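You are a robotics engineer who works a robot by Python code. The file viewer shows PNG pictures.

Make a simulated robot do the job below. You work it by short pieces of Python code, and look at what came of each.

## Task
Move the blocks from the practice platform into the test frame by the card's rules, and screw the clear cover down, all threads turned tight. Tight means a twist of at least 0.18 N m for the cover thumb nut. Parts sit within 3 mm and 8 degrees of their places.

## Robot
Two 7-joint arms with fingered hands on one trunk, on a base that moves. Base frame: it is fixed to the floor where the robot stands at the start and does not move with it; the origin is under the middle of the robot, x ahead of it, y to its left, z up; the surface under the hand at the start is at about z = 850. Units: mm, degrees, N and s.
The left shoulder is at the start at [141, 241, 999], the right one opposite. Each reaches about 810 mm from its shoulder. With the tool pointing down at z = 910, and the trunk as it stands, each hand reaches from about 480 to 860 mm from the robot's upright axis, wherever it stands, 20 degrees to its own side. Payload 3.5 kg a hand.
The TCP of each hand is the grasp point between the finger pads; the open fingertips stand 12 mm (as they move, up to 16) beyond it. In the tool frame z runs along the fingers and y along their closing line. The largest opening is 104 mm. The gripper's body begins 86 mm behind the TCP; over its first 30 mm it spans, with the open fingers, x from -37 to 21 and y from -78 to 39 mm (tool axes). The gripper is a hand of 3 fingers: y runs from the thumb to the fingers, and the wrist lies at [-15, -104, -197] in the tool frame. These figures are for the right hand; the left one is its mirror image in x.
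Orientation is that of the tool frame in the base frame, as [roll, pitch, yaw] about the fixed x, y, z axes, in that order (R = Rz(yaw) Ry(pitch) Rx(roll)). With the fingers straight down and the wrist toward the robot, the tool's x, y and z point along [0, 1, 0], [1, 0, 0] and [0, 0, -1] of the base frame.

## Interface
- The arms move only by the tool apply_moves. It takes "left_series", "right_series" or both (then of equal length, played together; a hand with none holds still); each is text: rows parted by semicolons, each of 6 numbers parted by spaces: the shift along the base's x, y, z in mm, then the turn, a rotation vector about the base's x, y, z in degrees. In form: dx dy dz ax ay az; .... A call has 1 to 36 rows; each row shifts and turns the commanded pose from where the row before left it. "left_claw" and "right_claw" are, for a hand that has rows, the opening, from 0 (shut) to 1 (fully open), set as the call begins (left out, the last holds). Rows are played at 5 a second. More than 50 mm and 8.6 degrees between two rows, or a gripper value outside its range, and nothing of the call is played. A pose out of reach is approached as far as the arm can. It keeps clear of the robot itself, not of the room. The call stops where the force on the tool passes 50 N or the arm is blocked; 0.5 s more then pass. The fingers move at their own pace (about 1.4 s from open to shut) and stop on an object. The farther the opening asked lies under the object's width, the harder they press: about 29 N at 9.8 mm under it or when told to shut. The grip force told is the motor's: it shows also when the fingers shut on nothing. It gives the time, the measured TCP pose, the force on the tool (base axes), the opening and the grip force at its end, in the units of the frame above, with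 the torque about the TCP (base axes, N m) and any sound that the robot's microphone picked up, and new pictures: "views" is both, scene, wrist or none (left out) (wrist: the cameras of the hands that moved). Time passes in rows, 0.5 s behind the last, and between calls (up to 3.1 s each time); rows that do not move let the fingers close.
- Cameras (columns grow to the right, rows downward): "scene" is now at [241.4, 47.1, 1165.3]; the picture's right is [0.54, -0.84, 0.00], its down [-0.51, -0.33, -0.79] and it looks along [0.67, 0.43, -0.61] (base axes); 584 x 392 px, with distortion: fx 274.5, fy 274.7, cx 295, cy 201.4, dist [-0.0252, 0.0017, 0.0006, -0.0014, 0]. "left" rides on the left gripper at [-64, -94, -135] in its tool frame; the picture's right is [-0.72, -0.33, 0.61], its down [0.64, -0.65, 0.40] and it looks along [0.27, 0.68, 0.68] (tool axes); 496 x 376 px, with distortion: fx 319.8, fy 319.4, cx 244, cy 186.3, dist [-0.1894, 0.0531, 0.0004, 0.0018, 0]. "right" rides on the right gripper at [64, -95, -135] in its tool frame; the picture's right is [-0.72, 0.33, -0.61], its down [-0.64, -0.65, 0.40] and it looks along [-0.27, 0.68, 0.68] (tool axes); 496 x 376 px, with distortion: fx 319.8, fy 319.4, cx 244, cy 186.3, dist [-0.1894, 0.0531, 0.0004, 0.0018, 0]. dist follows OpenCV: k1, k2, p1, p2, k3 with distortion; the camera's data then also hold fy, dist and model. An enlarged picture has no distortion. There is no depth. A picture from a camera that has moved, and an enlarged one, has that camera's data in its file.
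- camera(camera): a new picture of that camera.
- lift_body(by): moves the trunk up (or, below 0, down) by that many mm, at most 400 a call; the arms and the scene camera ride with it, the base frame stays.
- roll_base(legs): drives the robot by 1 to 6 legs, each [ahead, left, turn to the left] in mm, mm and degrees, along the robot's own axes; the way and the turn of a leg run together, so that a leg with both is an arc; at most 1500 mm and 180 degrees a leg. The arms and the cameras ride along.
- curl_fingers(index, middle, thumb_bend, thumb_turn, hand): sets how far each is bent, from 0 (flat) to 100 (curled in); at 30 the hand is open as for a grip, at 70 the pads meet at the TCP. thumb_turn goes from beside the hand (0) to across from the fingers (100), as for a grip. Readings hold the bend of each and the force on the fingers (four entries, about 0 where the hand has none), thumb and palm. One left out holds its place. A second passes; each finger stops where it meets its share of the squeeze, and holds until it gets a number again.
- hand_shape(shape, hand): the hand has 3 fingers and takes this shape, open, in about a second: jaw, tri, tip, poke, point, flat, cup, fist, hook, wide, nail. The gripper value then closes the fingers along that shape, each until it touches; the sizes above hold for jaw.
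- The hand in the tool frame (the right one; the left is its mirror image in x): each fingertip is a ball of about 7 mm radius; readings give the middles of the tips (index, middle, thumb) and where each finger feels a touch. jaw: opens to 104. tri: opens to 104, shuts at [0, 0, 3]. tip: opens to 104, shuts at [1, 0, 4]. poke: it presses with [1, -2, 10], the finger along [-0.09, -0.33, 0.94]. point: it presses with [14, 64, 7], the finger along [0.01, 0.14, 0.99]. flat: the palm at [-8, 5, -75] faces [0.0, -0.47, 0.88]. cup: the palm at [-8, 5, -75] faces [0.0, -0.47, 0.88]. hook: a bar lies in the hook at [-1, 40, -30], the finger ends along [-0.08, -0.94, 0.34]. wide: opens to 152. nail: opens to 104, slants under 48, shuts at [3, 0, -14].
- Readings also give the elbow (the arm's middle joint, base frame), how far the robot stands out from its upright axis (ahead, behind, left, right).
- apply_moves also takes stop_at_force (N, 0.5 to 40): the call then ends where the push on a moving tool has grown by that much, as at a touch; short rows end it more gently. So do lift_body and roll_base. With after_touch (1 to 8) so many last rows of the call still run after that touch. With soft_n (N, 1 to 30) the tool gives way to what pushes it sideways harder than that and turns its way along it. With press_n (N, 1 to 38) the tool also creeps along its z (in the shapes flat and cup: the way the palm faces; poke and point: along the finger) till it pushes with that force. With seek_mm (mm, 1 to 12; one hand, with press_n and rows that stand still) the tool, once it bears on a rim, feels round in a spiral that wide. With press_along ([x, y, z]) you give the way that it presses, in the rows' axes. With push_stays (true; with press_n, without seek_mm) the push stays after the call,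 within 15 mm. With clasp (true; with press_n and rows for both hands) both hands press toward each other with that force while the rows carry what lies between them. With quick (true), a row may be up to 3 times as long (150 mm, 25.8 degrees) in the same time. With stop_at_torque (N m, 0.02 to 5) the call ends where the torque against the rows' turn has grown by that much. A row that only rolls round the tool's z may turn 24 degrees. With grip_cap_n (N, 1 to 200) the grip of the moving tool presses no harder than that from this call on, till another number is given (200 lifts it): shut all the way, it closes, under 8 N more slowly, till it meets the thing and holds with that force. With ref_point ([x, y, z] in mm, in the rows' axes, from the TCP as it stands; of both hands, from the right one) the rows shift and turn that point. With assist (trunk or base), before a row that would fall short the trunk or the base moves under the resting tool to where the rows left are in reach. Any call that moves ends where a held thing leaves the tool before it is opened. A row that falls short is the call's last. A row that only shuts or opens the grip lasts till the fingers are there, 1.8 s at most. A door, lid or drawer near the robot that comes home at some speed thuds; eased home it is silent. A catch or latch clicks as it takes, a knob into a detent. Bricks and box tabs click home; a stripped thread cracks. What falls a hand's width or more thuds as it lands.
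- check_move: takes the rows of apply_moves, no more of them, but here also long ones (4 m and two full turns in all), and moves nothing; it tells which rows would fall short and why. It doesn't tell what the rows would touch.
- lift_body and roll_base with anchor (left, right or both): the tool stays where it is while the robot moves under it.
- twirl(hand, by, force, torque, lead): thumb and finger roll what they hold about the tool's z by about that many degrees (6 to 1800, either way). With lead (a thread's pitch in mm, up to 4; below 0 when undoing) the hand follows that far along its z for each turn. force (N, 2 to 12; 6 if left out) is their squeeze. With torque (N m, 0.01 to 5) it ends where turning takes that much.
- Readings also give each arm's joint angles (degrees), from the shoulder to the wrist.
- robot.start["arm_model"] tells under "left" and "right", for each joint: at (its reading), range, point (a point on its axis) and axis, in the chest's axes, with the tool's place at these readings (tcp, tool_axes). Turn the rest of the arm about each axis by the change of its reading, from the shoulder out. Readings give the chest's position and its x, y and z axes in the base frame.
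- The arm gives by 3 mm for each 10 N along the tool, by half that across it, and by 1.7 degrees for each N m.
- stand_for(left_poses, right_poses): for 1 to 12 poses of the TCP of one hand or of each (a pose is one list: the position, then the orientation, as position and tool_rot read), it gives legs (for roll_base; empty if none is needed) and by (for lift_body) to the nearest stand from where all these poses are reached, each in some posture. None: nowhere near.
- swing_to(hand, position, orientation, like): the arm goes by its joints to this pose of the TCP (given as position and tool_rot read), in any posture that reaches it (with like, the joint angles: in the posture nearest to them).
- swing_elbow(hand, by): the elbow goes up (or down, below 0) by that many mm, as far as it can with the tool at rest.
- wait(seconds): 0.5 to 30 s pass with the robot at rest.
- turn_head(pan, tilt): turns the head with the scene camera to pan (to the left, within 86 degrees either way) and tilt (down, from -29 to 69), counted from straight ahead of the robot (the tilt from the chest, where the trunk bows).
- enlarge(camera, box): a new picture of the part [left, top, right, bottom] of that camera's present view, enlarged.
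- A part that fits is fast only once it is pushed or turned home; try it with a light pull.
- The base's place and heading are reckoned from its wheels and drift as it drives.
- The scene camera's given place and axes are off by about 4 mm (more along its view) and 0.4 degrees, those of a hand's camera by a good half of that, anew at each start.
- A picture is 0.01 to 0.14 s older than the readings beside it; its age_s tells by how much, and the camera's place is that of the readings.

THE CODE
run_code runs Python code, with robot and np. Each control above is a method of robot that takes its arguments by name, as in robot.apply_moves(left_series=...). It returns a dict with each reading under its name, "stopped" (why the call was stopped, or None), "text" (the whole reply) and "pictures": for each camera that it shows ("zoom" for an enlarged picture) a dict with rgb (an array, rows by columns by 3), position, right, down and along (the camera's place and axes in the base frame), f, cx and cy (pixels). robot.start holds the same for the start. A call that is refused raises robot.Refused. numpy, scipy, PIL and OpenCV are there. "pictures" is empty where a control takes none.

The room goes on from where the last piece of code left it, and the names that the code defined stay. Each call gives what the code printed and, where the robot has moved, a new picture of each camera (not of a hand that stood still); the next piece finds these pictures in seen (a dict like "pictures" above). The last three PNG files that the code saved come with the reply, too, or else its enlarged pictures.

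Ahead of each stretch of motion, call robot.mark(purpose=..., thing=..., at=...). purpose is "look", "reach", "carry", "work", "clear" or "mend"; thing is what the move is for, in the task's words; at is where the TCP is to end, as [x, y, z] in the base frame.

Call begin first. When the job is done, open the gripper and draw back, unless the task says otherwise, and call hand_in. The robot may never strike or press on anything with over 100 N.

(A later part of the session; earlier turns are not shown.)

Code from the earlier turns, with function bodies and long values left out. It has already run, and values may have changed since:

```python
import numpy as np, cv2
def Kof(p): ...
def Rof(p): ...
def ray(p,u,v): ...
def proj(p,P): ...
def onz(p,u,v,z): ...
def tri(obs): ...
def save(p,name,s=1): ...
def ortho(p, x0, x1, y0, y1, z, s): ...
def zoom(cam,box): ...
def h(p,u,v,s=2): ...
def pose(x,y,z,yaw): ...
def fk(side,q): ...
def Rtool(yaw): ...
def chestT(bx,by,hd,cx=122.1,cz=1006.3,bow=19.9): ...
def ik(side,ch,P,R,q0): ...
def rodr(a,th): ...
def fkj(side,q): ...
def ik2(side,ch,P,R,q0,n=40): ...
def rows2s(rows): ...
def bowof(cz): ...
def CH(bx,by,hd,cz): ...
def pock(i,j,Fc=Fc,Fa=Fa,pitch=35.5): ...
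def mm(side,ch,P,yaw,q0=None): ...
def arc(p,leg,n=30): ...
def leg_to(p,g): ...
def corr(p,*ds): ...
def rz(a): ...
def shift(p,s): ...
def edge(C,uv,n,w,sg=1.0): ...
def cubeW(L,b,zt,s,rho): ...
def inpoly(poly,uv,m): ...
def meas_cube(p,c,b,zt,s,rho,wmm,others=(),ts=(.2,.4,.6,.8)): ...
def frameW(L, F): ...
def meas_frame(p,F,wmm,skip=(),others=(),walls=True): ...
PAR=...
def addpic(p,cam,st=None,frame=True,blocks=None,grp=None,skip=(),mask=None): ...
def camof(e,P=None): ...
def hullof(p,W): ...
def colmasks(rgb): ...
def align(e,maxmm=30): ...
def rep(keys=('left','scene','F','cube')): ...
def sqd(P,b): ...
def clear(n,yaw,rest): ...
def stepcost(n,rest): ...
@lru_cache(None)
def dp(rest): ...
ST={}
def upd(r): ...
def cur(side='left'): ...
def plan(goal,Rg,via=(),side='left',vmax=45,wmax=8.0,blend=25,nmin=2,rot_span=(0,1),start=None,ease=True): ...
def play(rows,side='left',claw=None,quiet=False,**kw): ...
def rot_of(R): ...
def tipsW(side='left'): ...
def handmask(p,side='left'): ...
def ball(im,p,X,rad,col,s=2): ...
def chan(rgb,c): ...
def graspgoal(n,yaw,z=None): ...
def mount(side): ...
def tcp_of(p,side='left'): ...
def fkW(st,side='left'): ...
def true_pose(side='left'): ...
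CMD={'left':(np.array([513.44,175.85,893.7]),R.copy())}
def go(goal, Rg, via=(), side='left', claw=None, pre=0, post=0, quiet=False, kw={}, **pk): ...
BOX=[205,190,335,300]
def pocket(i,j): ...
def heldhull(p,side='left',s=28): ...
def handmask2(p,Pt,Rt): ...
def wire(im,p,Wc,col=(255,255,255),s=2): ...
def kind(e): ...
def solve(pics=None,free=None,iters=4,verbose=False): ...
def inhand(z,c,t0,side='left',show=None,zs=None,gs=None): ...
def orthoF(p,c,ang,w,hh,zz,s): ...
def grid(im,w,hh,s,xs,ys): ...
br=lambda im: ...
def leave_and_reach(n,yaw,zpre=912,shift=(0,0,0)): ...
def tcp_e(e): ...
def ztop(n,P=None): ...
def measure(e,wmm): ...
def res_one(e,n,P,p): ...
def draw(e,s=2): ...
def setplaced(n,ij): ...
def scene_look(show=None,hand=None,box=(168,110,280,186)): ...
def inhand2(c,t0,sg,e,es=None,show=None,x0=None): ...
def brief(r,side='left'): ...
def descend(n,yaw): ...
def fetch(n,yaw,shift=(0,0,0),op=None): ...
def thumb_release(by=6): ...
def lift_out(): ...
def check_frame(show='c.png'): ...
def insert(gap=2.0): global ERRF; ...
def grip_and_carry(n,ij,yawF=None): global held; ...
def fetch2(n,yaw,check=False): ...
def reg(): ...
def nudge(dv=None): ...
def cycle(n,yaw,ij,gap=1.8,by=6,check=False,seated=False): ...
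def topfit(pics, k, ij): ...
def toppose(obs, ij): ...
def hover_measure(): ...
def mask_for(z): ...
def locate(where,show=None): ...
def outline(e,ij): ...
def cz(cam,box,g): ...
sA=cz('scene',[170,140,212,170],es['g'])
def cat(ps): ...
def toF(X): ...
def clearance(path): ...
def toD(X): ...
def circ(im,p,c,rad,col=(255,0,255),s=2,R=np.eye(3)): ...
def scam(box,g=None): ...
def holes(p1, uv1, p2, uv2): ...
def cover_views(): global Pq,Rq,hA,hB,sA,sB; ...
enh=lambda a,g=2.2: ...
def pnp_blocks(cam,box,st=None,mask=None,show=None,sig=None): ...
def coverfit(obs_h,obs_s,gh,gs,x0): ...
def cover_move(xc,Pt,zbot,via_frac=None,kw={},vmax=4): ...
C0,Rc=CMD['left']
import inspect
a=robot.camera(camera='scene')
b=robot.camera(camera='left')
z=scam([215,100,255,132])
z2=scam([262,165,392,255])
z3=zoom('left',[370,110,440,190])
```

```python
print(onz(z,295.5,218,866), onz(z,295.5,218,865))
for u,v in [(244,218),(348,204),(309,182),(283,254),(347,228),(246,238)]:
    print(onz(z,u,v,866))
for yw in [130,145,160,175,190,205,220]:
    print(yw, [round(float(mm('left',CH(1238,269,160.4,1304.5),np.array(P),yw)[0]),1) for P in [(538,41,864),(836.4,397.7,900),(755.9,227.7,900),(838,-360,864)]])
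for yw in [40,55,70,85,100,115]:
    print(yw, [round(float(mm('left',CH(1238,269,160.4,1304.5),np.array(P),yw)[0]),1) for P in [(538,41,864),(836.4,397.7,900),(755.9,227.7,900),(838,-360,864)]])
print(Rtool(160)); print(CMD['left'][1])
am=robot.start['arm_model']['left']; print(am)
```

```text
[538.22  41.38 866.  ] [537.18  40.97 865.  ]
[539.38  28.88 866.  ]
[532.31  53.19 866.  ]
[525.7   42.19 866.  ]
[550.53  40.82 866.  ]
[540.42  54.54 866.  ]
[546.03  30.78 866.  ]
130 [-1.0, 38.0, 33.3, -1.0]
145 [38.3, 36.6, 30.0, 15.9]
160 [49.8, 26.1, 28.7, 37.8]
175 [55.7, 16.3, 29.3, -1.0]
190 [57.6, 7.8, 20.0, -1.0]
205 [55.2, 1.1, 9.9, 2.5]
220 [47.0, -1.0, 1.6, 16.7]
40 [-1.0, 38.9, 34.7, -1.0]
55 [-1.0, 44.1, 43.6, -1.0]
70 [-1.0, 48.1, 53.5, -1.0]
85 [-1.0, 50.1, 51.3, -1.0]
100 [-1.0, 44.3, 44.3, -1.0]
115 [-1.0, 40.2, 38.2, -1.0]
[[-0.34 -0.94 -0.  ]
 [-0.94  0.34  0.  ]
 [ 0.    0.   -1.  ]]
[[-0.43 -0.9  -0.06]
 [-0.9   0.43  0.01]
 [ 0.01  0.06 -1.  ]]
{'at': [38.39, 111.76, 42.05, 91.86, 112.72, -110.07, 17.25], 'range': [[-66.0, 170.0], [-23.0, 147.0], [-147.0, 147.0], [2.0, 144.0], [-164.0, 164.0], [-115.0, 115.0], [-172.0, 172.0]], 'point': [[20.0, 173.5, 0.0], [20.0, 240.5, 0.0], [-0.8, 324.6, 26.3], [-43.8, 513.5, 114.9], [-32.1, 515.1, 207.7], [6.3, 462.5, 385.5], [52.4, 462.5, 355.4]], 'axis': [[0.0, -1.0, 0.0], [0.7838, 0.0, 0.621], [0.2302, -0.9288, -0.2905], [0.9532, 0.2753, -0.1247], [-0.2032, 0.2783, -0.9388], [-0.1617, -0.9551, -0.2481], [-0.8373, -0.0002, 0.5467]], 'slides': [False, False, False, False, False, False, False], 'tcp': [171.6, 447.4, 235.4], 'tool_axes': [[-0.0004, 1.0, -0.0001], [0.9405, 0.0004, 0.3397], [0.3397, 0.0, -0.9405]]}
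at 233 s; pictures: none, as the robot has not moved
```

```python
robot.mark(purpose='carry',thing='clear cover',at=[796.5,312.5,899.5])
r=play(np.array([[0,0,-0.6,0,0,0]]*3+[[0]*6]*2),stop_at_force=2.5)
print(r['stopped'], r.get('left_mean force'))
P0,R0=CMD['left']
CMD['left']=(P0+[0,0,-1.8],R0) if r['stopped'] is None else cur('left')
save(zoom('left',[370,110,440,190]),'z3.png',1)
save(zoom('left',[150,300,220,360]),'z4.png',1)
```

```text
time 234.4 | position [795.5, 311.7, 901.2] | tool_rot [176.3, -0.9, -115.4] | force [0.7, -0.4, 0.0] | gripper_width 7.4
   >> stopped in row 2 (left hand): the force on the tool changed by as much as was asked; the commanded pose now lies on the row's line, as far along as the tool got
stopped in row 2 (left hand): the force on the tool changed by as much as was asked; the commanded pose now lies on the row's line, as far along as the tool got None
at 234 s; pictures: scene, z3.png, z4.png
```

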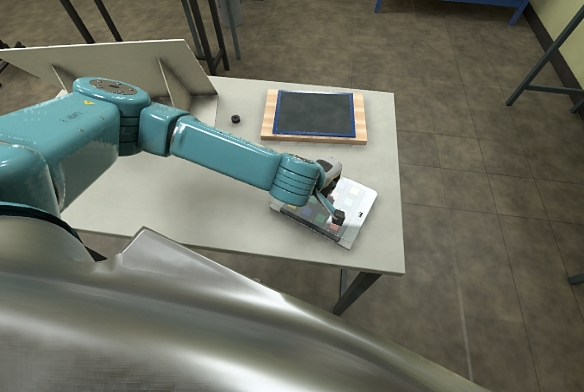

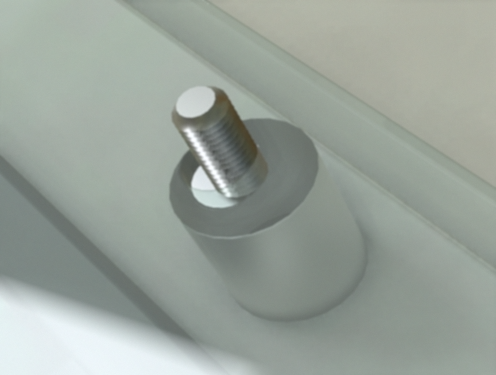

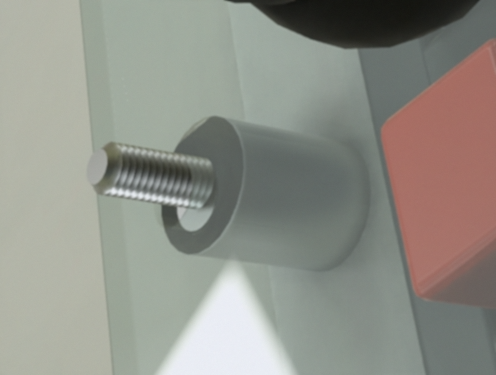

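```python
P0,R0=CMD['left']; print(P0)
robot.mark(purpose='clear',thing='clear cover knob',at=[796,312,935])
r=play(np.zeros((2,6)),claw=0.27)
print(ST['left_fingertips'],ST['left_finger forces'])
robot.mark(purpose='reach',thing='first thumb nut',at=[541,53,918])
goal=np.array([541,53,918.]);Rg=Rtool(180)
rows=plan(goal,Rg,via=[P0+[0,0,55],(575,110,950)],start=CMD['left'],blend=30,vmax=38,rot_span=(0.1,0.9))
print(len(rows)); print(robot.check_move(left_series=rows2s(rows))['text'])
```

```text
[795.5 311.7 901.2]
time 235.8 | position [795.5, 311.7, 901.1] | tool_rot [176.3, -0.8, -115.3] | force [0.5, 0.5, 0.5] | gripper_width 26.9
[[-9.0, 21.5, 4.4], [9.3, 20.6, 4.3], [-0.5, -22.0, 2.8]] [0.0, 0.1, 0.0, 0.0, 0.0, 0.1]
13
every row is in reach
left fingertips at the last pose, as now bent (base frame): [[520.0, 63.0, 914.0], [520.0, 45.0, 914.0], [563.0, 54.0, 916.0]]
at 236 s; pictures: scene, left
```

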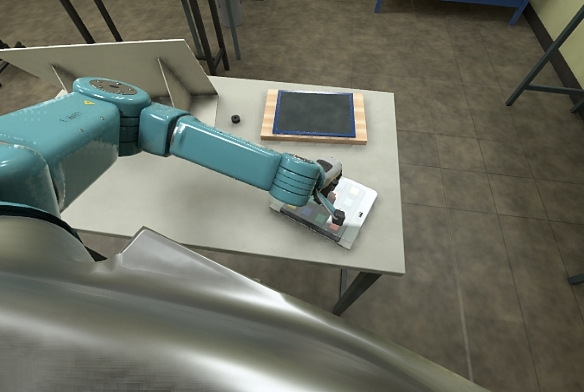

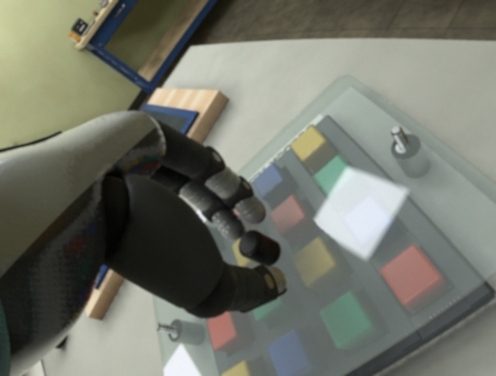

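```python
CMD['left']=(np.array([796.5,312.5,900.3]),CMD['left'][1]);P0=CMD['left'][0]
r=go(goal,Rg,via=[P0+[0,0,55],(575,110,950)],blend=30,vmax=38,rot_span=(0.1,0.9),claw=0.9)
if r['stopped'] is None:
    r=upd(robot.hand_shape(shape='tip',hand='left')); brief(r)
print(ST['left_fingertips'],ST['left_joint angles'],ST['left_elbow'])
a=robot.camera(camera='scene')['pictures']['scene']; b=robot.camera(camera='left')['pictures']['left']
save(a['rgb'],'s0.png',2); save(b['rgb'],'l0.png',2)
```

```text
time 239.0 | position [540.3, 53.2, 919.4] | tool_rot [-179.9, 0.3, -90.0] | force [0.0, -0.7, 0.1] | gripper_width 94.2
time 239.9 | position [540.5, 53.0, 919.5] | tool_rot [-180.0, 0.3, -89.9] | force [0.5, 0.0, 0.2] | gripper_width 97.8
[[-0.6, 57.2, 2.3], [9.5, -3.5, -45.8], [0.7, -59.0, 2.4]] [70.1, 54.0, -88.9, 70.4, 50.3, -42.3, 56.6] [864.5, -99.4, 1225.6]
at 240 s; pictures: scene, left, s0.png, l0.png
```

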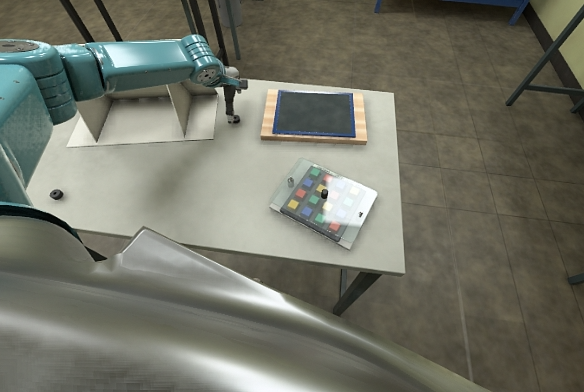

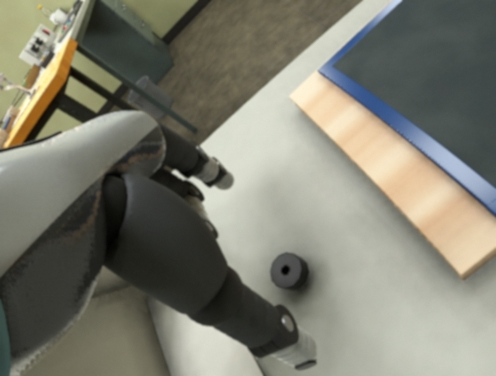

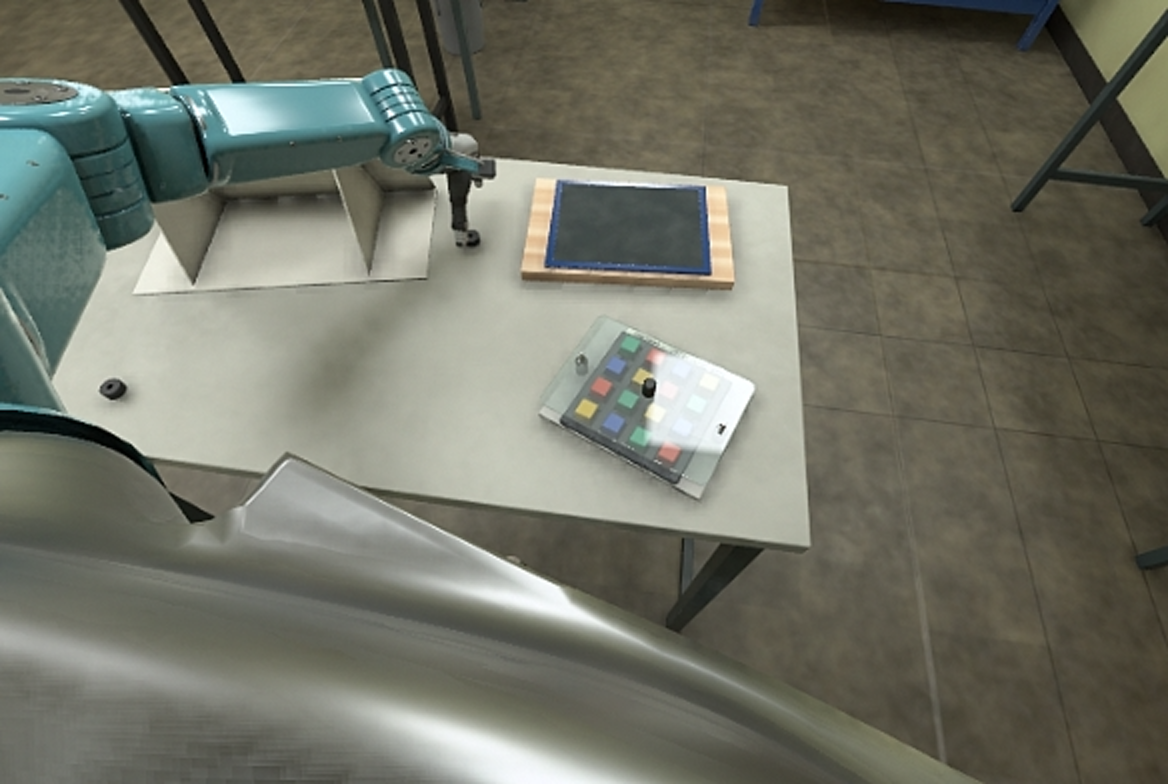

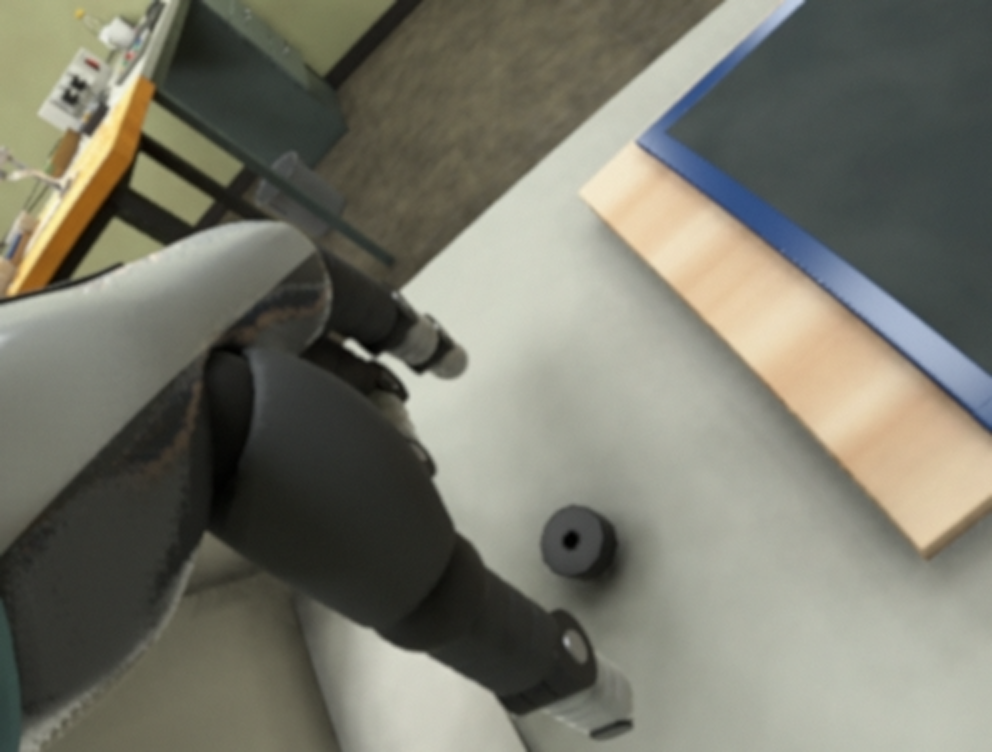

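```python
zn=corr(zoom('left',[255,243,325,296]),PAR['left']); save(enh(zn['rgb']) if False else np.clip((zn['rgb']/255.)**0.55*255,0,255).astype(np.uint8),'z1.png',2)
zc=scam([165,25,265,145]); save(zc,'z2.png',2)
zf=scam([262,152,392,255]); save(zf,'z3.png',2)
zn2=scam([38,181,76,207])
print(true_pose())
```

```text
(array([542.38,  51.78, 919.38]), array([[ 0., -1.,  0.],
       [-1., -0.,  0.],
       [-0., -0., -1.]]))
at 244 s; pictures: z1.png, z2.png, z3.png
```

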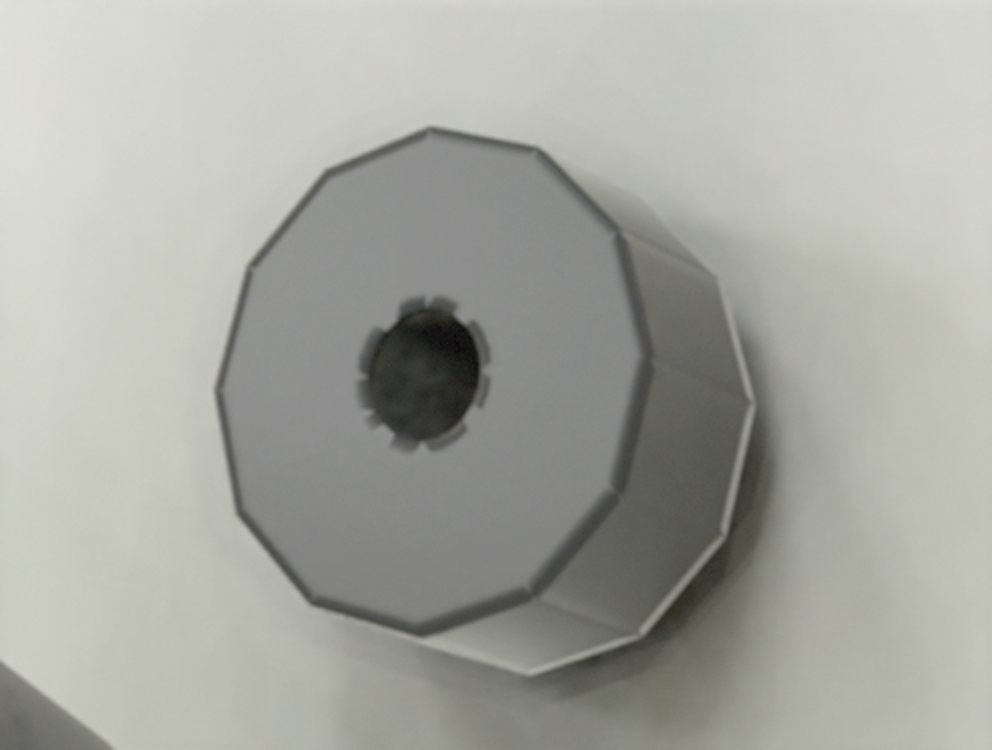

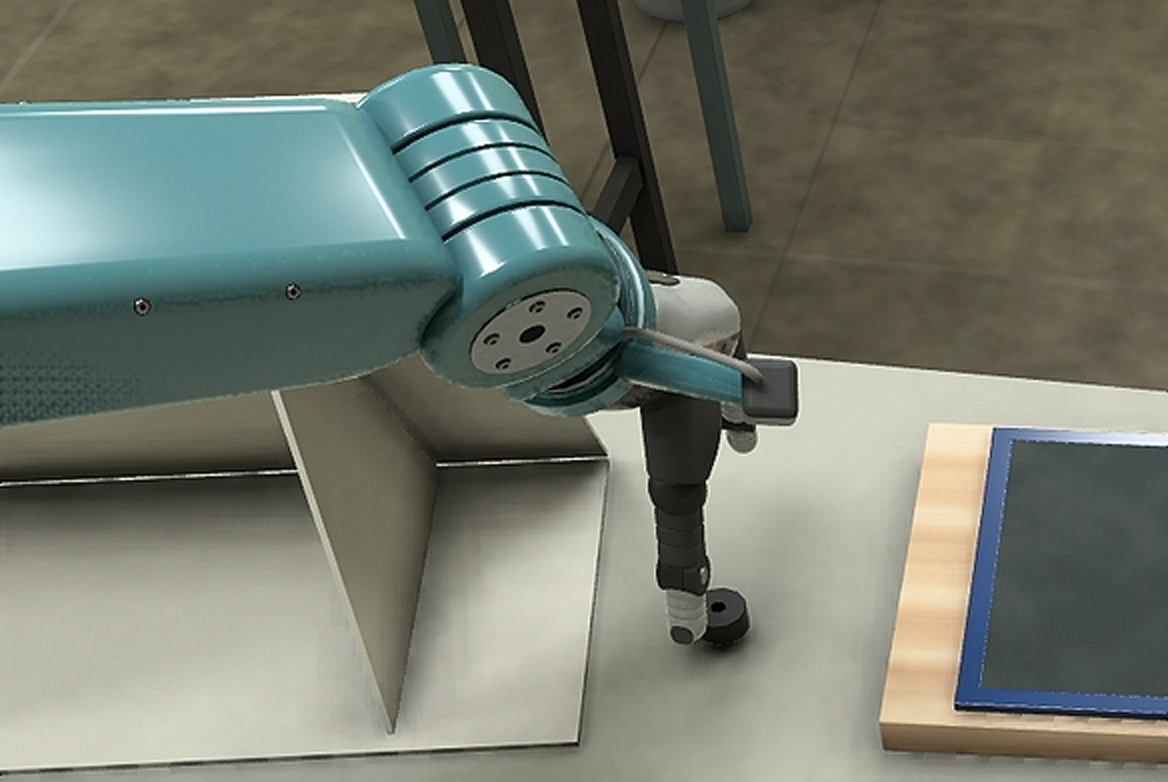

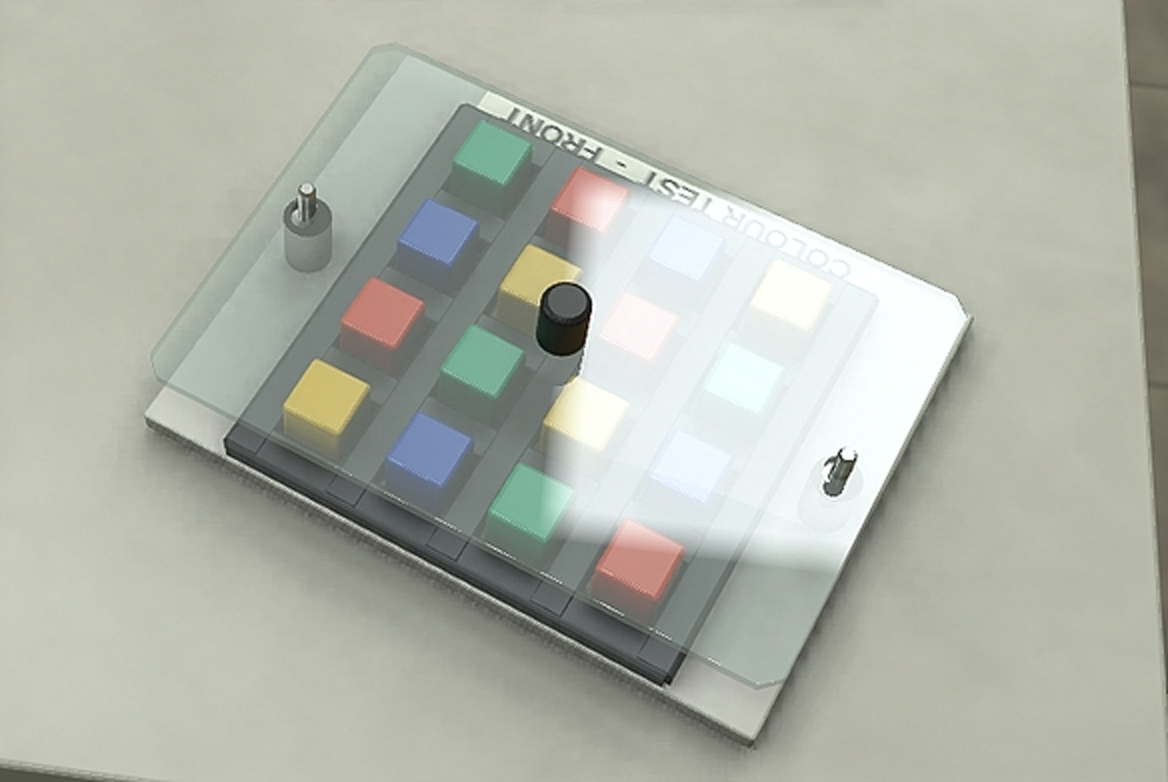

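```python
from scipy.optimize import least_squares
V=[(431,127),(540,148),(622,232),(654,358),(620,495),(532,594),(419,636),(311,602),(239,513),(216,390),(249,268),(327,171)]
B={2:(718,277),3:(754,403),4:(724,538),5:(642,637),6:(531,676)}
def nutfit(p,V,B,ztop=None,rad=None,s=2):
    uv=(np.array(V)+.5)/s-.5
    W=np.array([onz(p,u,v,866) for u,v in uv]);c=W.mean(0);a0=np.arctan2(*(W[0]-c)[[1,0]])
    def mod(x):
        t=x[4]-np.arange(12)*np.pi/6
        return np.c_[x[0]+(rad or x[3])*np.cos(t),x[1]+(rad or x[3])*np.sin(t),np.ones(12)*(ztop or x[2])]
    def res(x):
        M=mod(x);r=[(proj(p,M)-uv).ravel()]
        for k,b in B.items(): r.append(proj(p,M[k:k+1]-[0,0,x[5]]).ravel()-((np.array(b)+.5)/s-.5))
        return np.concatenate(r+[[1e-3*(x[2]-866),1e-3*(x[3]-13),1e-3*(x[5]-11)]])
    o=least_squares(res,[c[0],c[1],866,13,a0,11]);x=o.x.copy();x[4]=np.degrees(x[4])%30
    return x,np.sqrt(np.mean(o.fun**2))
for zt in [864,865,866,867]: print(zt,*nutfit(zn,V,B,ztop=zt))
print(nutfit(zn,V,B,rad=13.0))
print(tri([(zn,(425+.5)/2-.5,(374+.5)/2-.5),(z,295.5,218)]))
print(onz(zn,(370+.5)/2-.5,(374+.5)/2-.5,866),onz(zn,(482+.5)/2-.5,(374+.5)/2-.5,866),onz(zn,(428+.5)/2-.5,(308+.5)/2-.5,866),onz(zn,(422+.5)/2-.5,(442+.5)/2-.5,866))
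q=np.array(ST['left_joint angles'])
for P in [(541,53,918),(539,41,890),(539,41,864)]:
    m,qq,ps=mm('left',CH(1238,269,160.4,1304.5),np.array(P),180,q0=q); print(P,m,qq.round(0)); print(np.array(ps).round(0)[3:])
```

```text
864 [536.16  40.48 866.    12.94  29.43  10.75] 0.8073312961686604
865 [536.7   40.88 866.    12.87  29.43  10.69] 0.8073312969183816
866 [537.23  41.27 866.    12.8   29.43  10.64] 0.8073312979317983
867 [537.76  41.67 866.    12.73  29.43  10.58] 0.8073312992088574
(array([535.67,  40.12, 863.08,  13.  ,  29.43,  10.8 ]), np.float64(0.8073314385896959))
(array([536.12,  40.51, 864.  ]), [0.06, 0.06])
[535.33  38.53 866.  ] [539.05  43.99 866.  ] [534.35  43.01 866.  ] [540.05  39.44 866.  ]
(541, 53, 918) 66.60250328792405 [ 65.  54. -80.  70.  48. -44.  54.]
[[ 873.  -96. 1210.]
 [ 790.  -69. 1176.]
 [ 645.   38. 1115.]
 [ 612.   38. 1071.]]
(539, 41, 890) 62.40291873279902 [ 62.  52. -80.  64.  48. -40.  52.]
[[ 873.  -89. 1198.]
 [ 791.  -69. 1159.]
 [ 643.   26. 1087.]
 [ 610.   26. 1043.]]
(539, 41, 864) 57.18697735469322 [ 60.  49. -81.  59.  48. -36.  52.]
[[ 873.  -77. 1185.]
 [ 791.  -61. 1142.]
 [ 643.   26. 1061.]
 [ 610.   26. 1017.]]
at 244 s; pictures: none, as the robot has not moved
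```

```python
print(h(zc,608,459) if False else '', onz(zc,(608+.5)/2-.5,(459+.5)/2-.5,852), onz(zc,(579+.5)/2-.5,(744+.5)/2-.5,852))
save(zn2,'z1.png',2)
print(true_pose())
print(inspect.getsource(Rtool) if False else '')
for yw in [165,195]:
    Rr=Rtool(yw)
    print(yw,[ (np.array([536.3,40.6,863])+Rr@np.array(c)).round(0) for c in [(37,39,-86),(37,39,-116),(37,-78,-116),(28,65,0)]])
```

```text
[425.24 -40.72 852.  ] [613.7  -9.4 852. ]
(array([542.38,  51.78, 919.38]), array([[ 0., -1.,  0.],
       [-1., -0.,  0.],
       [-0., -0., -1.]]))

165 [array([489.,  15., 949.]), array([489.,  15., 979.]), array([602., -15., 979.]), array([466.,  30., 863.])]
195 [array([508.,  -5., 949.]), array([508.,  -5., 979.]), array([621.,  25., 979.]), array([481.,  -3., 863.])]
at 246 s; pictures: z1.png
```

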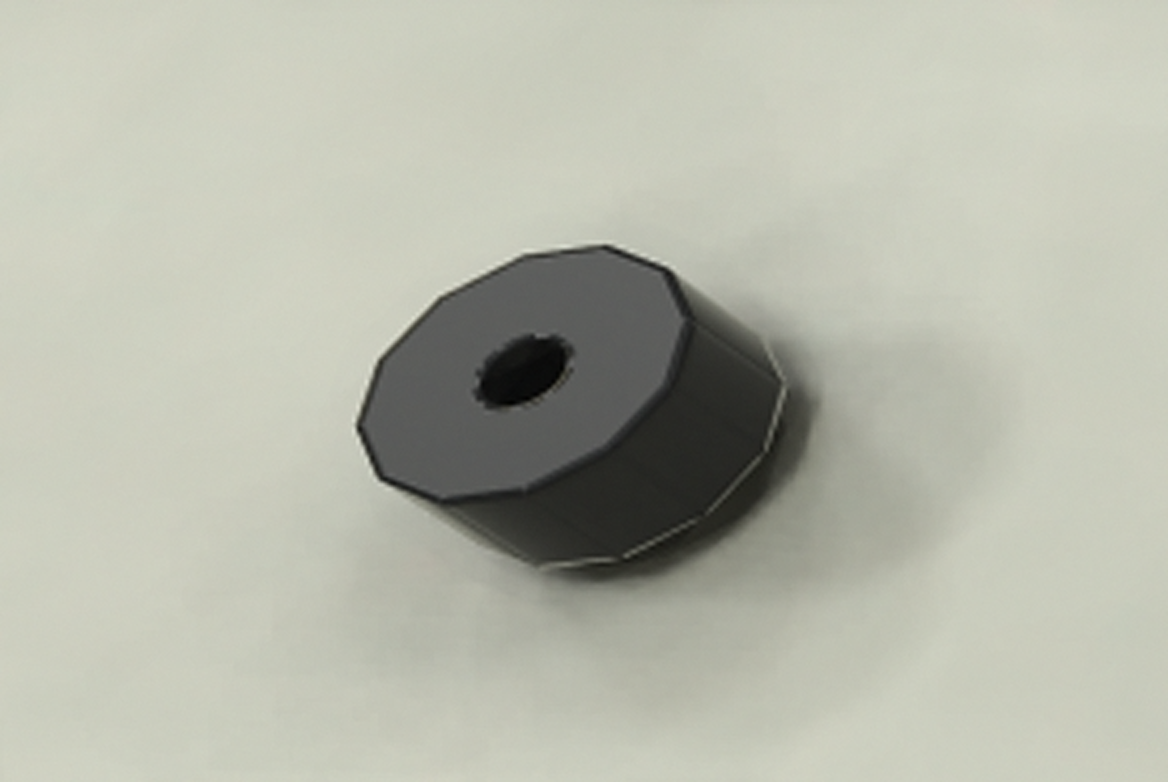

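```python
robot.mark(purpose='reach',thing='first thumb nut',at=[536,41,863])
P0=CMD['left'][0]; goal=P0+[-6.1,-11.2,-55.5]
r=go(goal,Rtool(194.4),via=[goal+[0,0,22]],claw=0.38,vmax=13,wmax=4,blend=15,rot_span=(0,0.75))
print(ST['left_fingertips'],ST['left_finger forces'])
zg=corr(zoom('left',BOX),PAR['left']); save(np.clip((zg['rgb']/255.)**0.55*255,0,255).astype(np.uint8),'z1.png',2)
print(true_pose())
```

```text
time 247.6 | position [535.0, 42.1, 863.4] | tool_rot [-179.9, 0.3, -75.7] | force [0.4, -0.6, -0.1] | gripper_width 39.1
[[-1.0, 24.9, 3.9], [9.4, -3.9, -46.8], [0.1, -26.6, 3.4]] [0.1, 0.0, 0.0, 0.0, 0.0, 0.0]
(array([536.02,  42.44, 863.81]), array([[ 0.25, -0.97,  0.  ],
       [-0.97, -0.25,  0.  ],
       [-0.  , -0.  , -1.  ]]))
at 248 s; pictures: scene, left, z1.png
```

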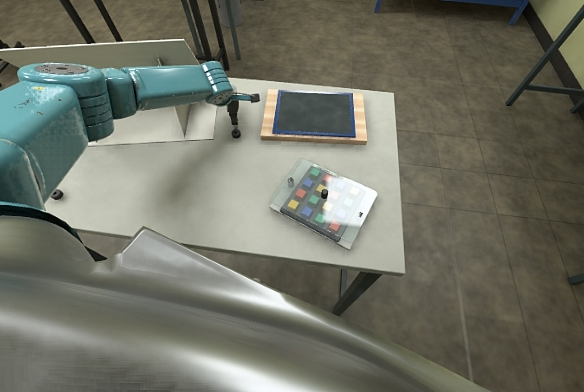

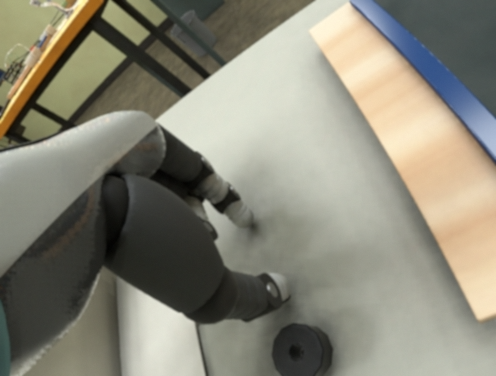

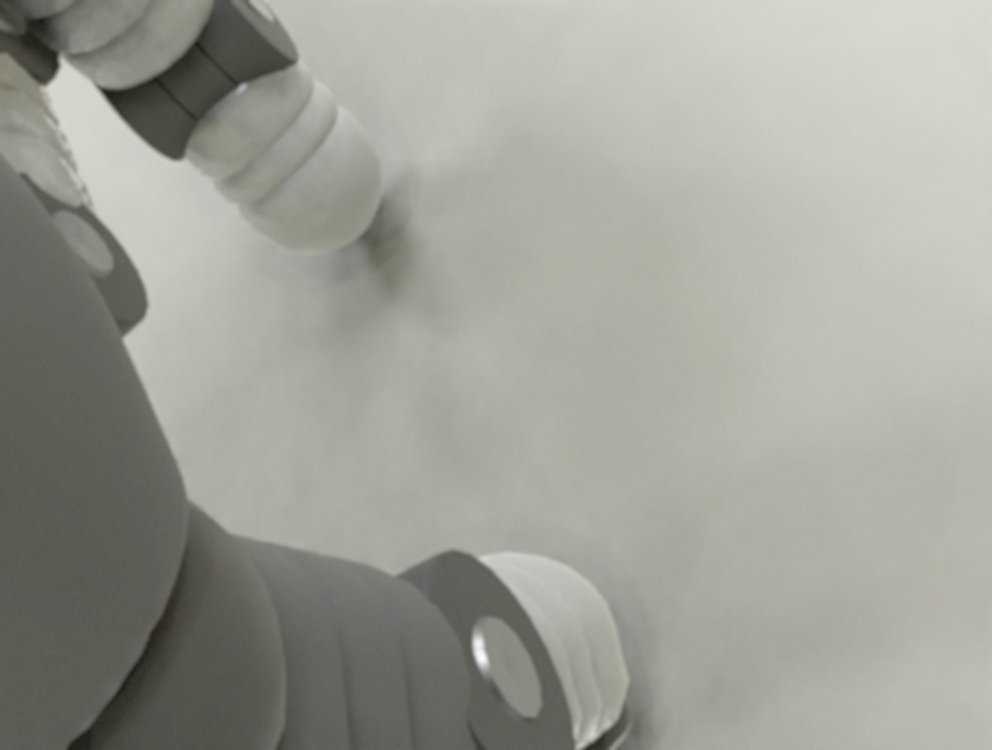

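```python
print(r['text'])
zn=corr(zoom('left',[255,305,350,376]),PAR['left']); save(np.clip((zn['rgb']/255.)**0.5*255,0,255).astype(np.uint8),'z1.png',2)
z=scam([212,108,262,146]); save(np.clip((z['rgb']/255.)**0.6*255,0,255).astype(np.uint8),'z2.png',2)
```

```text
time: 247.6
left_position: [535.0, 42.1, 863.4]
left_tool_rot: [-179.9, 0.3, -75.7]
left_force: [0.4, -0.6, -0.1]
left_ft_torque: [0.0, -0.02, 0.0]
left_gripper_width: 39.1
left_finger_force: 0.0
left_shape: tip
left_bend: [56.0, 93.0, 55.0, 100.0]
left_finger forces: [0.1, 0.0, 0.0, 0.0, 0.0, 0.0]
left_fingertips: [[-1.0, 24.9, 3.9], [9.4, -3.9, -46.8], [0.1, -26.6, 3.4]]
left_joint angles: [64.0, 45.6, -87.2, 58.2, 42.1, -44.0, 72.4]
left_elbow: [863.6, -60.0, 1190.3]
right_position: [979.2, 753.6, 1487.0]
right_tool_rot: [179.9, -0.4, -109.7]
right_force: [0.7, 0.1, 0.2]
right_ft_torque: [-0.02, -0.02, 0.01]
right_gripper_width: 104.0
right_finger_force: 0.0
right_shape: jaw
right_bend: [30.0, 30.0, 30.0, 97.0]
right_finger forces: [0.0, 0.0, 0.0, 0.1, 0.0, 0.0]
right_fingertips: [[5.9, 58.1, 2.6], [-11.6, 59.4, 4.9], [-0.1, -58.7, 1.9]]
right_joint angles: [136.4, 53.9, -69.3, 79.1, 88.8, -115.3, 25.9]
right_elbow: [1221.8, 772.7, 1445.4]
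left joints allow a turn about the tool's z of: [20.0, -50.0]
trunk travel left (down, up): [-398.0, 356.0]
robot x, y, heading: [1238.0, 268.9, 160.4]
stands out: [634.0, 240.0, 500.0, 537.0]
chest position: [1216.4, 275.5, 1304.1]
chest axes: [[-0.9401, 0.335, -0.0628], [-0.3357, -0.942, 0.0], [-0.0591, 0.0211, 0.998]]
head pan, tilt: [25.0, 60.0]
stops so far: 1
at 248 s; pictures: z1.png, z2.png
```

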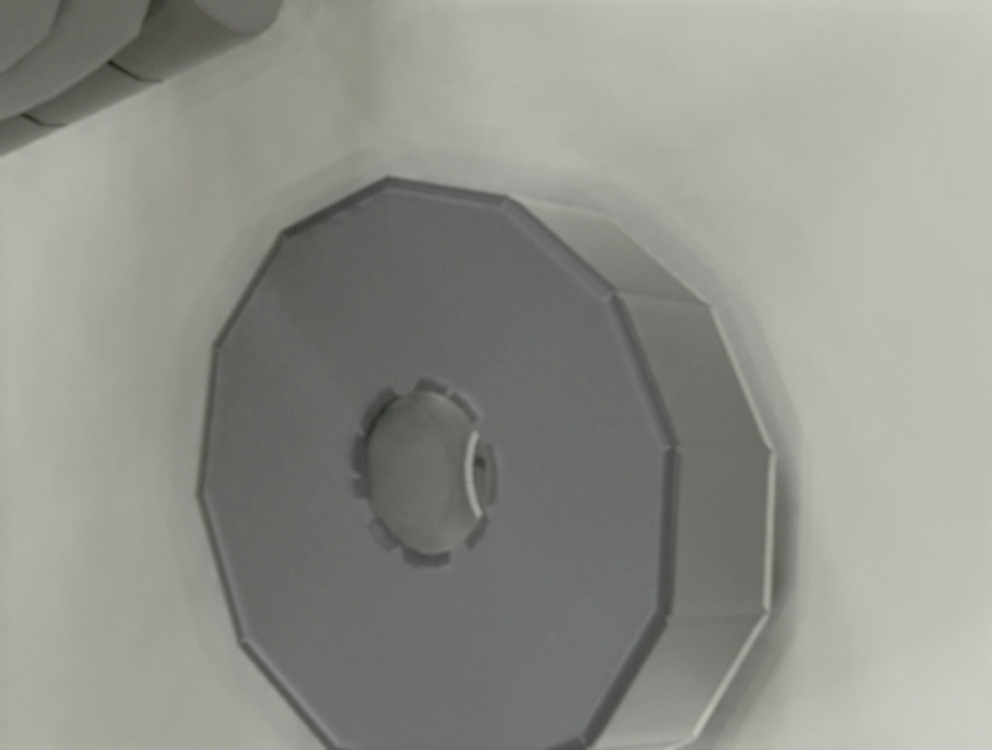

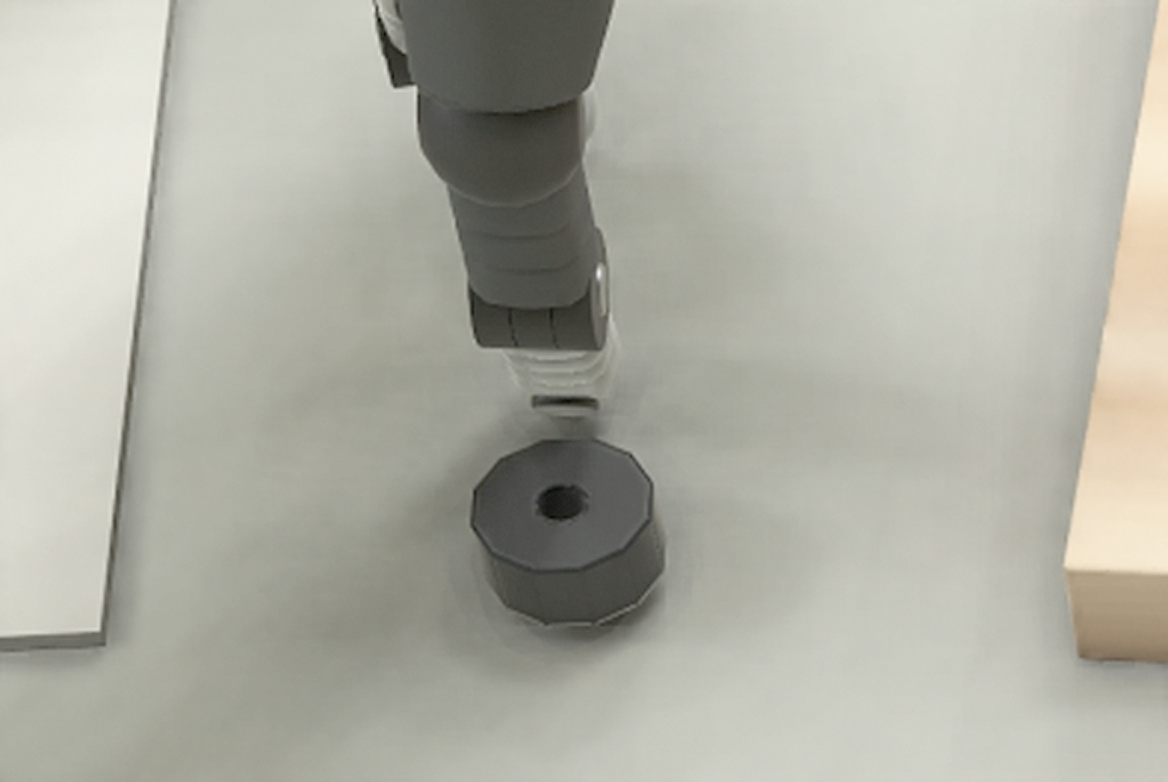

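```python
def nutfit(p,V,B,ztop=None,rad=None,s=2,z0=865):
    idx=[i for i,v in enumerate(V) if v is not None]
    uv=(np.array([V[i] for i in idx])+.5)/s-.5
    W=np.array([onz(p,u,v,z0) for u,v in uv]);c=(W.max(0)+W.min(0))/2;a0=np.arctan2(*(W[0]-c)[[1,0]])+idx[0]*np.pi/6
    def mod(x):
        t=x[4]-np.arange(12)*np.pi/6
        return np.c_[x[0]+(rad or x[3])*np.cos(t),x[1]+(rad or x[3])*np.sin(t),np.ones(12)*(ztop or x[2])]
    def res(x):
        M=mod(x);r=[(proj(p,M[idx])-uv).ravel()]
        for k,b in B.items(): r.append(proj(p,M[k:k+1]-[0,0,x[5]]).ravel()-((np.array(b)+.5)/s-.5))
        return np.concatenate(r+[[1e-3*(x[2]-z0),1e-3*(x[3]-13),1e-3*(x[5]-11)]])
    o=least_squares(res,[c[0],c[1],z0,13,a0,11]);x=o.x.copy();x[4]=np.degrees(x[4])%30
    if ztop: x[2]=ztop
    if rad: x[3]=rad
    return x,round(float(np.sqrt(np.mean(o.fun**2))),2)
V=[(389,177),(508,195),(618,291),(680,447),(670,620),None,None,None,(240,641),(196,494),(214,346),(282,233)]
B={2:(712,303),3:(776,451),4:(771,612)}
for zt in [863,864,865,866]: print(*nutfit(zn,V,B,ztop=zt))
print(nutfit(zn,V,B,rad=13))
print(tri([(zn,(423+.5)/2-.5,(470+.5)/2-.5),(z,(562+.5)/2-.5,(502+.5)/2-.5)]))
print(onz(z,(562+.5)/2-.5,(502+.5)/2-.5,864))
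print(plan(goal,Rtool(194.4),via=[goal+[0,0,22]],vmax=13,wmax=4,blend=15,rot_span=(0,0.75),start=(P0,Rtool(180))))
```

```text
[594.26  54.43 863.    13.12  23.09  10.82] 0.94
[594.39  54.97 864.    13.03  23.09  10.74] 0.94
[594.52  55.51 865.    12.93  23.09  10.66] 0.94
[594.66  56.05 866.    12.83  23.09  10.58] 0.94
(array([594.43,  55.11, 864.27,  13.  ,  23.09,  10.71]), 0.94)
(array([594.24,  54.5 , 864.15]), [0.37, 0.37])
[593.87  54.06 864.  ]
[[ -0.63  -1.16  -3.46  -0.     0.     1.24]
 [ -1.53  -2.81  -8.41  -0.     0.     3.01]
 [ -1.95  -3.57 -10.92  -0.     0.     3.89]
 [ -1.38  -2.53 -11.28  -0.     0.     3.89]
 [ -0.59  -1.08 -11.57  -0.     0.     2.38]
 [ -0.02  -0.04  -7.17  -0.     0.     0.  ]
 [  0.     0.    -2.69  -0.     0.     0.  ]]
at 248 s; pictures: none, as the robot has not moved
```

```python
robot.mark(purpose='mend',thing='first thumb nut',at=[594,54.5,863])
P0=CMD['left'][0]; goal=P0+[57.6,12.05,-0.8]
r=go(goal,Rtool(188.1),via=[P0+[0,0,30],goal+[0,0,31]],vmax=15,wmax=4,blend=14,rot_span=(0.1,0.75))
print(ST['left_fingertips'],ST['left_finger forces'])
zg=corr(zoom('left',BOX),PAR['left']); save(np.clip((zg['rgb']/255.)**0.55*255,0,255).astype(np.uint8),'z1.png',2)
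print(true_pose())
```

```text
time 249.9 | position [589.3, 55.1, 863.5] | tool_rot [-179.9, 0.0, -81.7] | force [0.3, -0.2, -0.1] | gripper_width 39.6
[[-0.5, 26.9, 4.4], [9.4, -3.9, -46.8], [0.0, -28.0, 3.0]] [0.1, 0.1, 0.1, 0.1, 0.0, 0.0]
(array([591.21,  54.13, 863.5 ]), array([[ 0.14, -0.99,  0.  ],
       [-0.99, -0.14, -0.  ],
       [ 0.  , -0.  , -1.  ]]))
at 250 s; pictures: scene, left, z1.png
```

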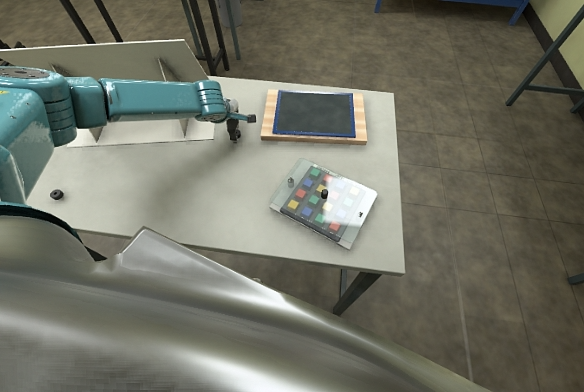

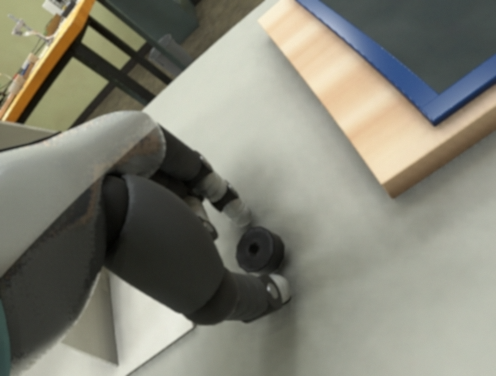

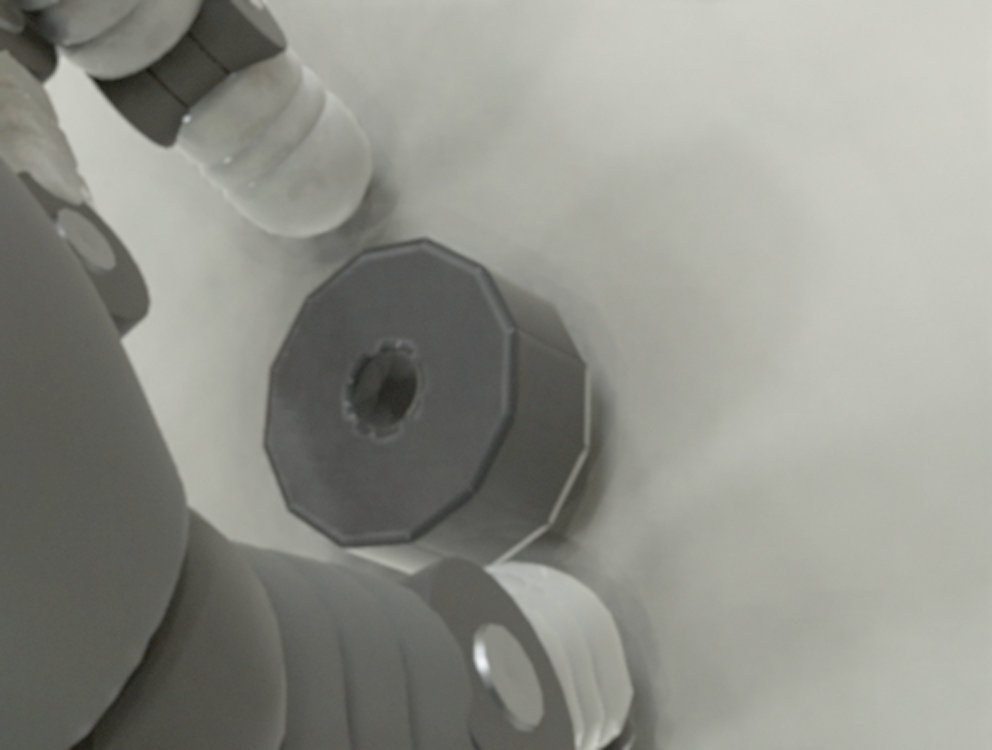

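```python
V=[(425,237),(486,266),(517,329),(514,414),(476,493),(413,543),(343,547),(288,510),(263,444),(271,366),(305,297),(361,250)]
B={2:(587,364),3:(590,446),4:(553,523)}
x,e=nutfit(zg,V,B,rad=13);print(x,e)
x2,e=nutfit(zg,V,B,ztop=864.1);print(x2,e)
Pt,Rt=true_pose()
print('in tool',Rt.T@(x[:3]-Pt),Rt.T@(x2[:3]-Pt))
```

```text
[593.73  55.03 864.79  13.    23.34  10.81] 0.65
[593.29  54.63 864.1   13.07  23.34  10.87] 0.65
in tool [-0.52 -2.62 -1.29] [-0.19 -2.14 -0.6 ]
at 250 s; pictures: none, as the robot has not moved
```

```python
robot.mark(purpose='reach',thing='first thumb nut',at=[593,54.5,863])
r=play(np.array([[0.9,0.1,0,0,0,0],[0.7,0.1,0,0,0,0],[0]*6,[0]*6]),claw=0,grip_cap_n=10)
CMD['left']=(CMD['left'][0]+[1.6,0.2,0],CMD['left'][1])
print(ST['left_fingertips'],ST['left_finger forces'],ST.get('left_touch'))
ok=20<ST['left_gripper_width']<28 and min(ST['left_finger forces'][0],ST['left_finger forces'][4])>4
if ok:
    robot.mark(purpose='carry',thing='first thumb nut',at=[756,228,933])
    P0=CMD['left'][0]; goal=np.array([756,227.7,932.])
    r=go(goal,Rtool(135),via=[P0+[4,4,70],goal+[-12,-12,16]],vmax=38,blend=35,rot_span=(0.08,0.9))
    print(ST['left_fingertips'],ST['left_finger forces'],ST.get('left_touch'),ST["left joints allow a turn about the tool's z of"])
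zg=corr(zoom('left',BOX),PAR['left']); save(np.clip((zg['rgb']/255.)**0.55*255,0,255).astype(np.uint8),'z1.png',2)
print(true_pose())
```

```text
time 251.8 | position [593.7, 55.1, 862.9] | tool_rot [180.0, 0.2, -81.9] | force [-0.6, -0.9, 0.1] | gripper_width 19.9
[[-0.3, 16.0, 3.9], [9.0, -3.0, -53.0], [-0.5, -19.0, 2.6]] [9.1, 0.1, 0.0, 0.0, 9.1, 0.0] [[0.2, 11.4, 3.7], None, [0.3, -13.2, 2.6]]
(array([594.1 ,  53.69, 863.16]), array([[ 0.14, -0.99, -0.  ],
       [-0.99, -0.14,  0.  ],
       [-0.  ,  0.  , -1.  ]]))
at 252 s; pictures: scene, left, z1.png
```

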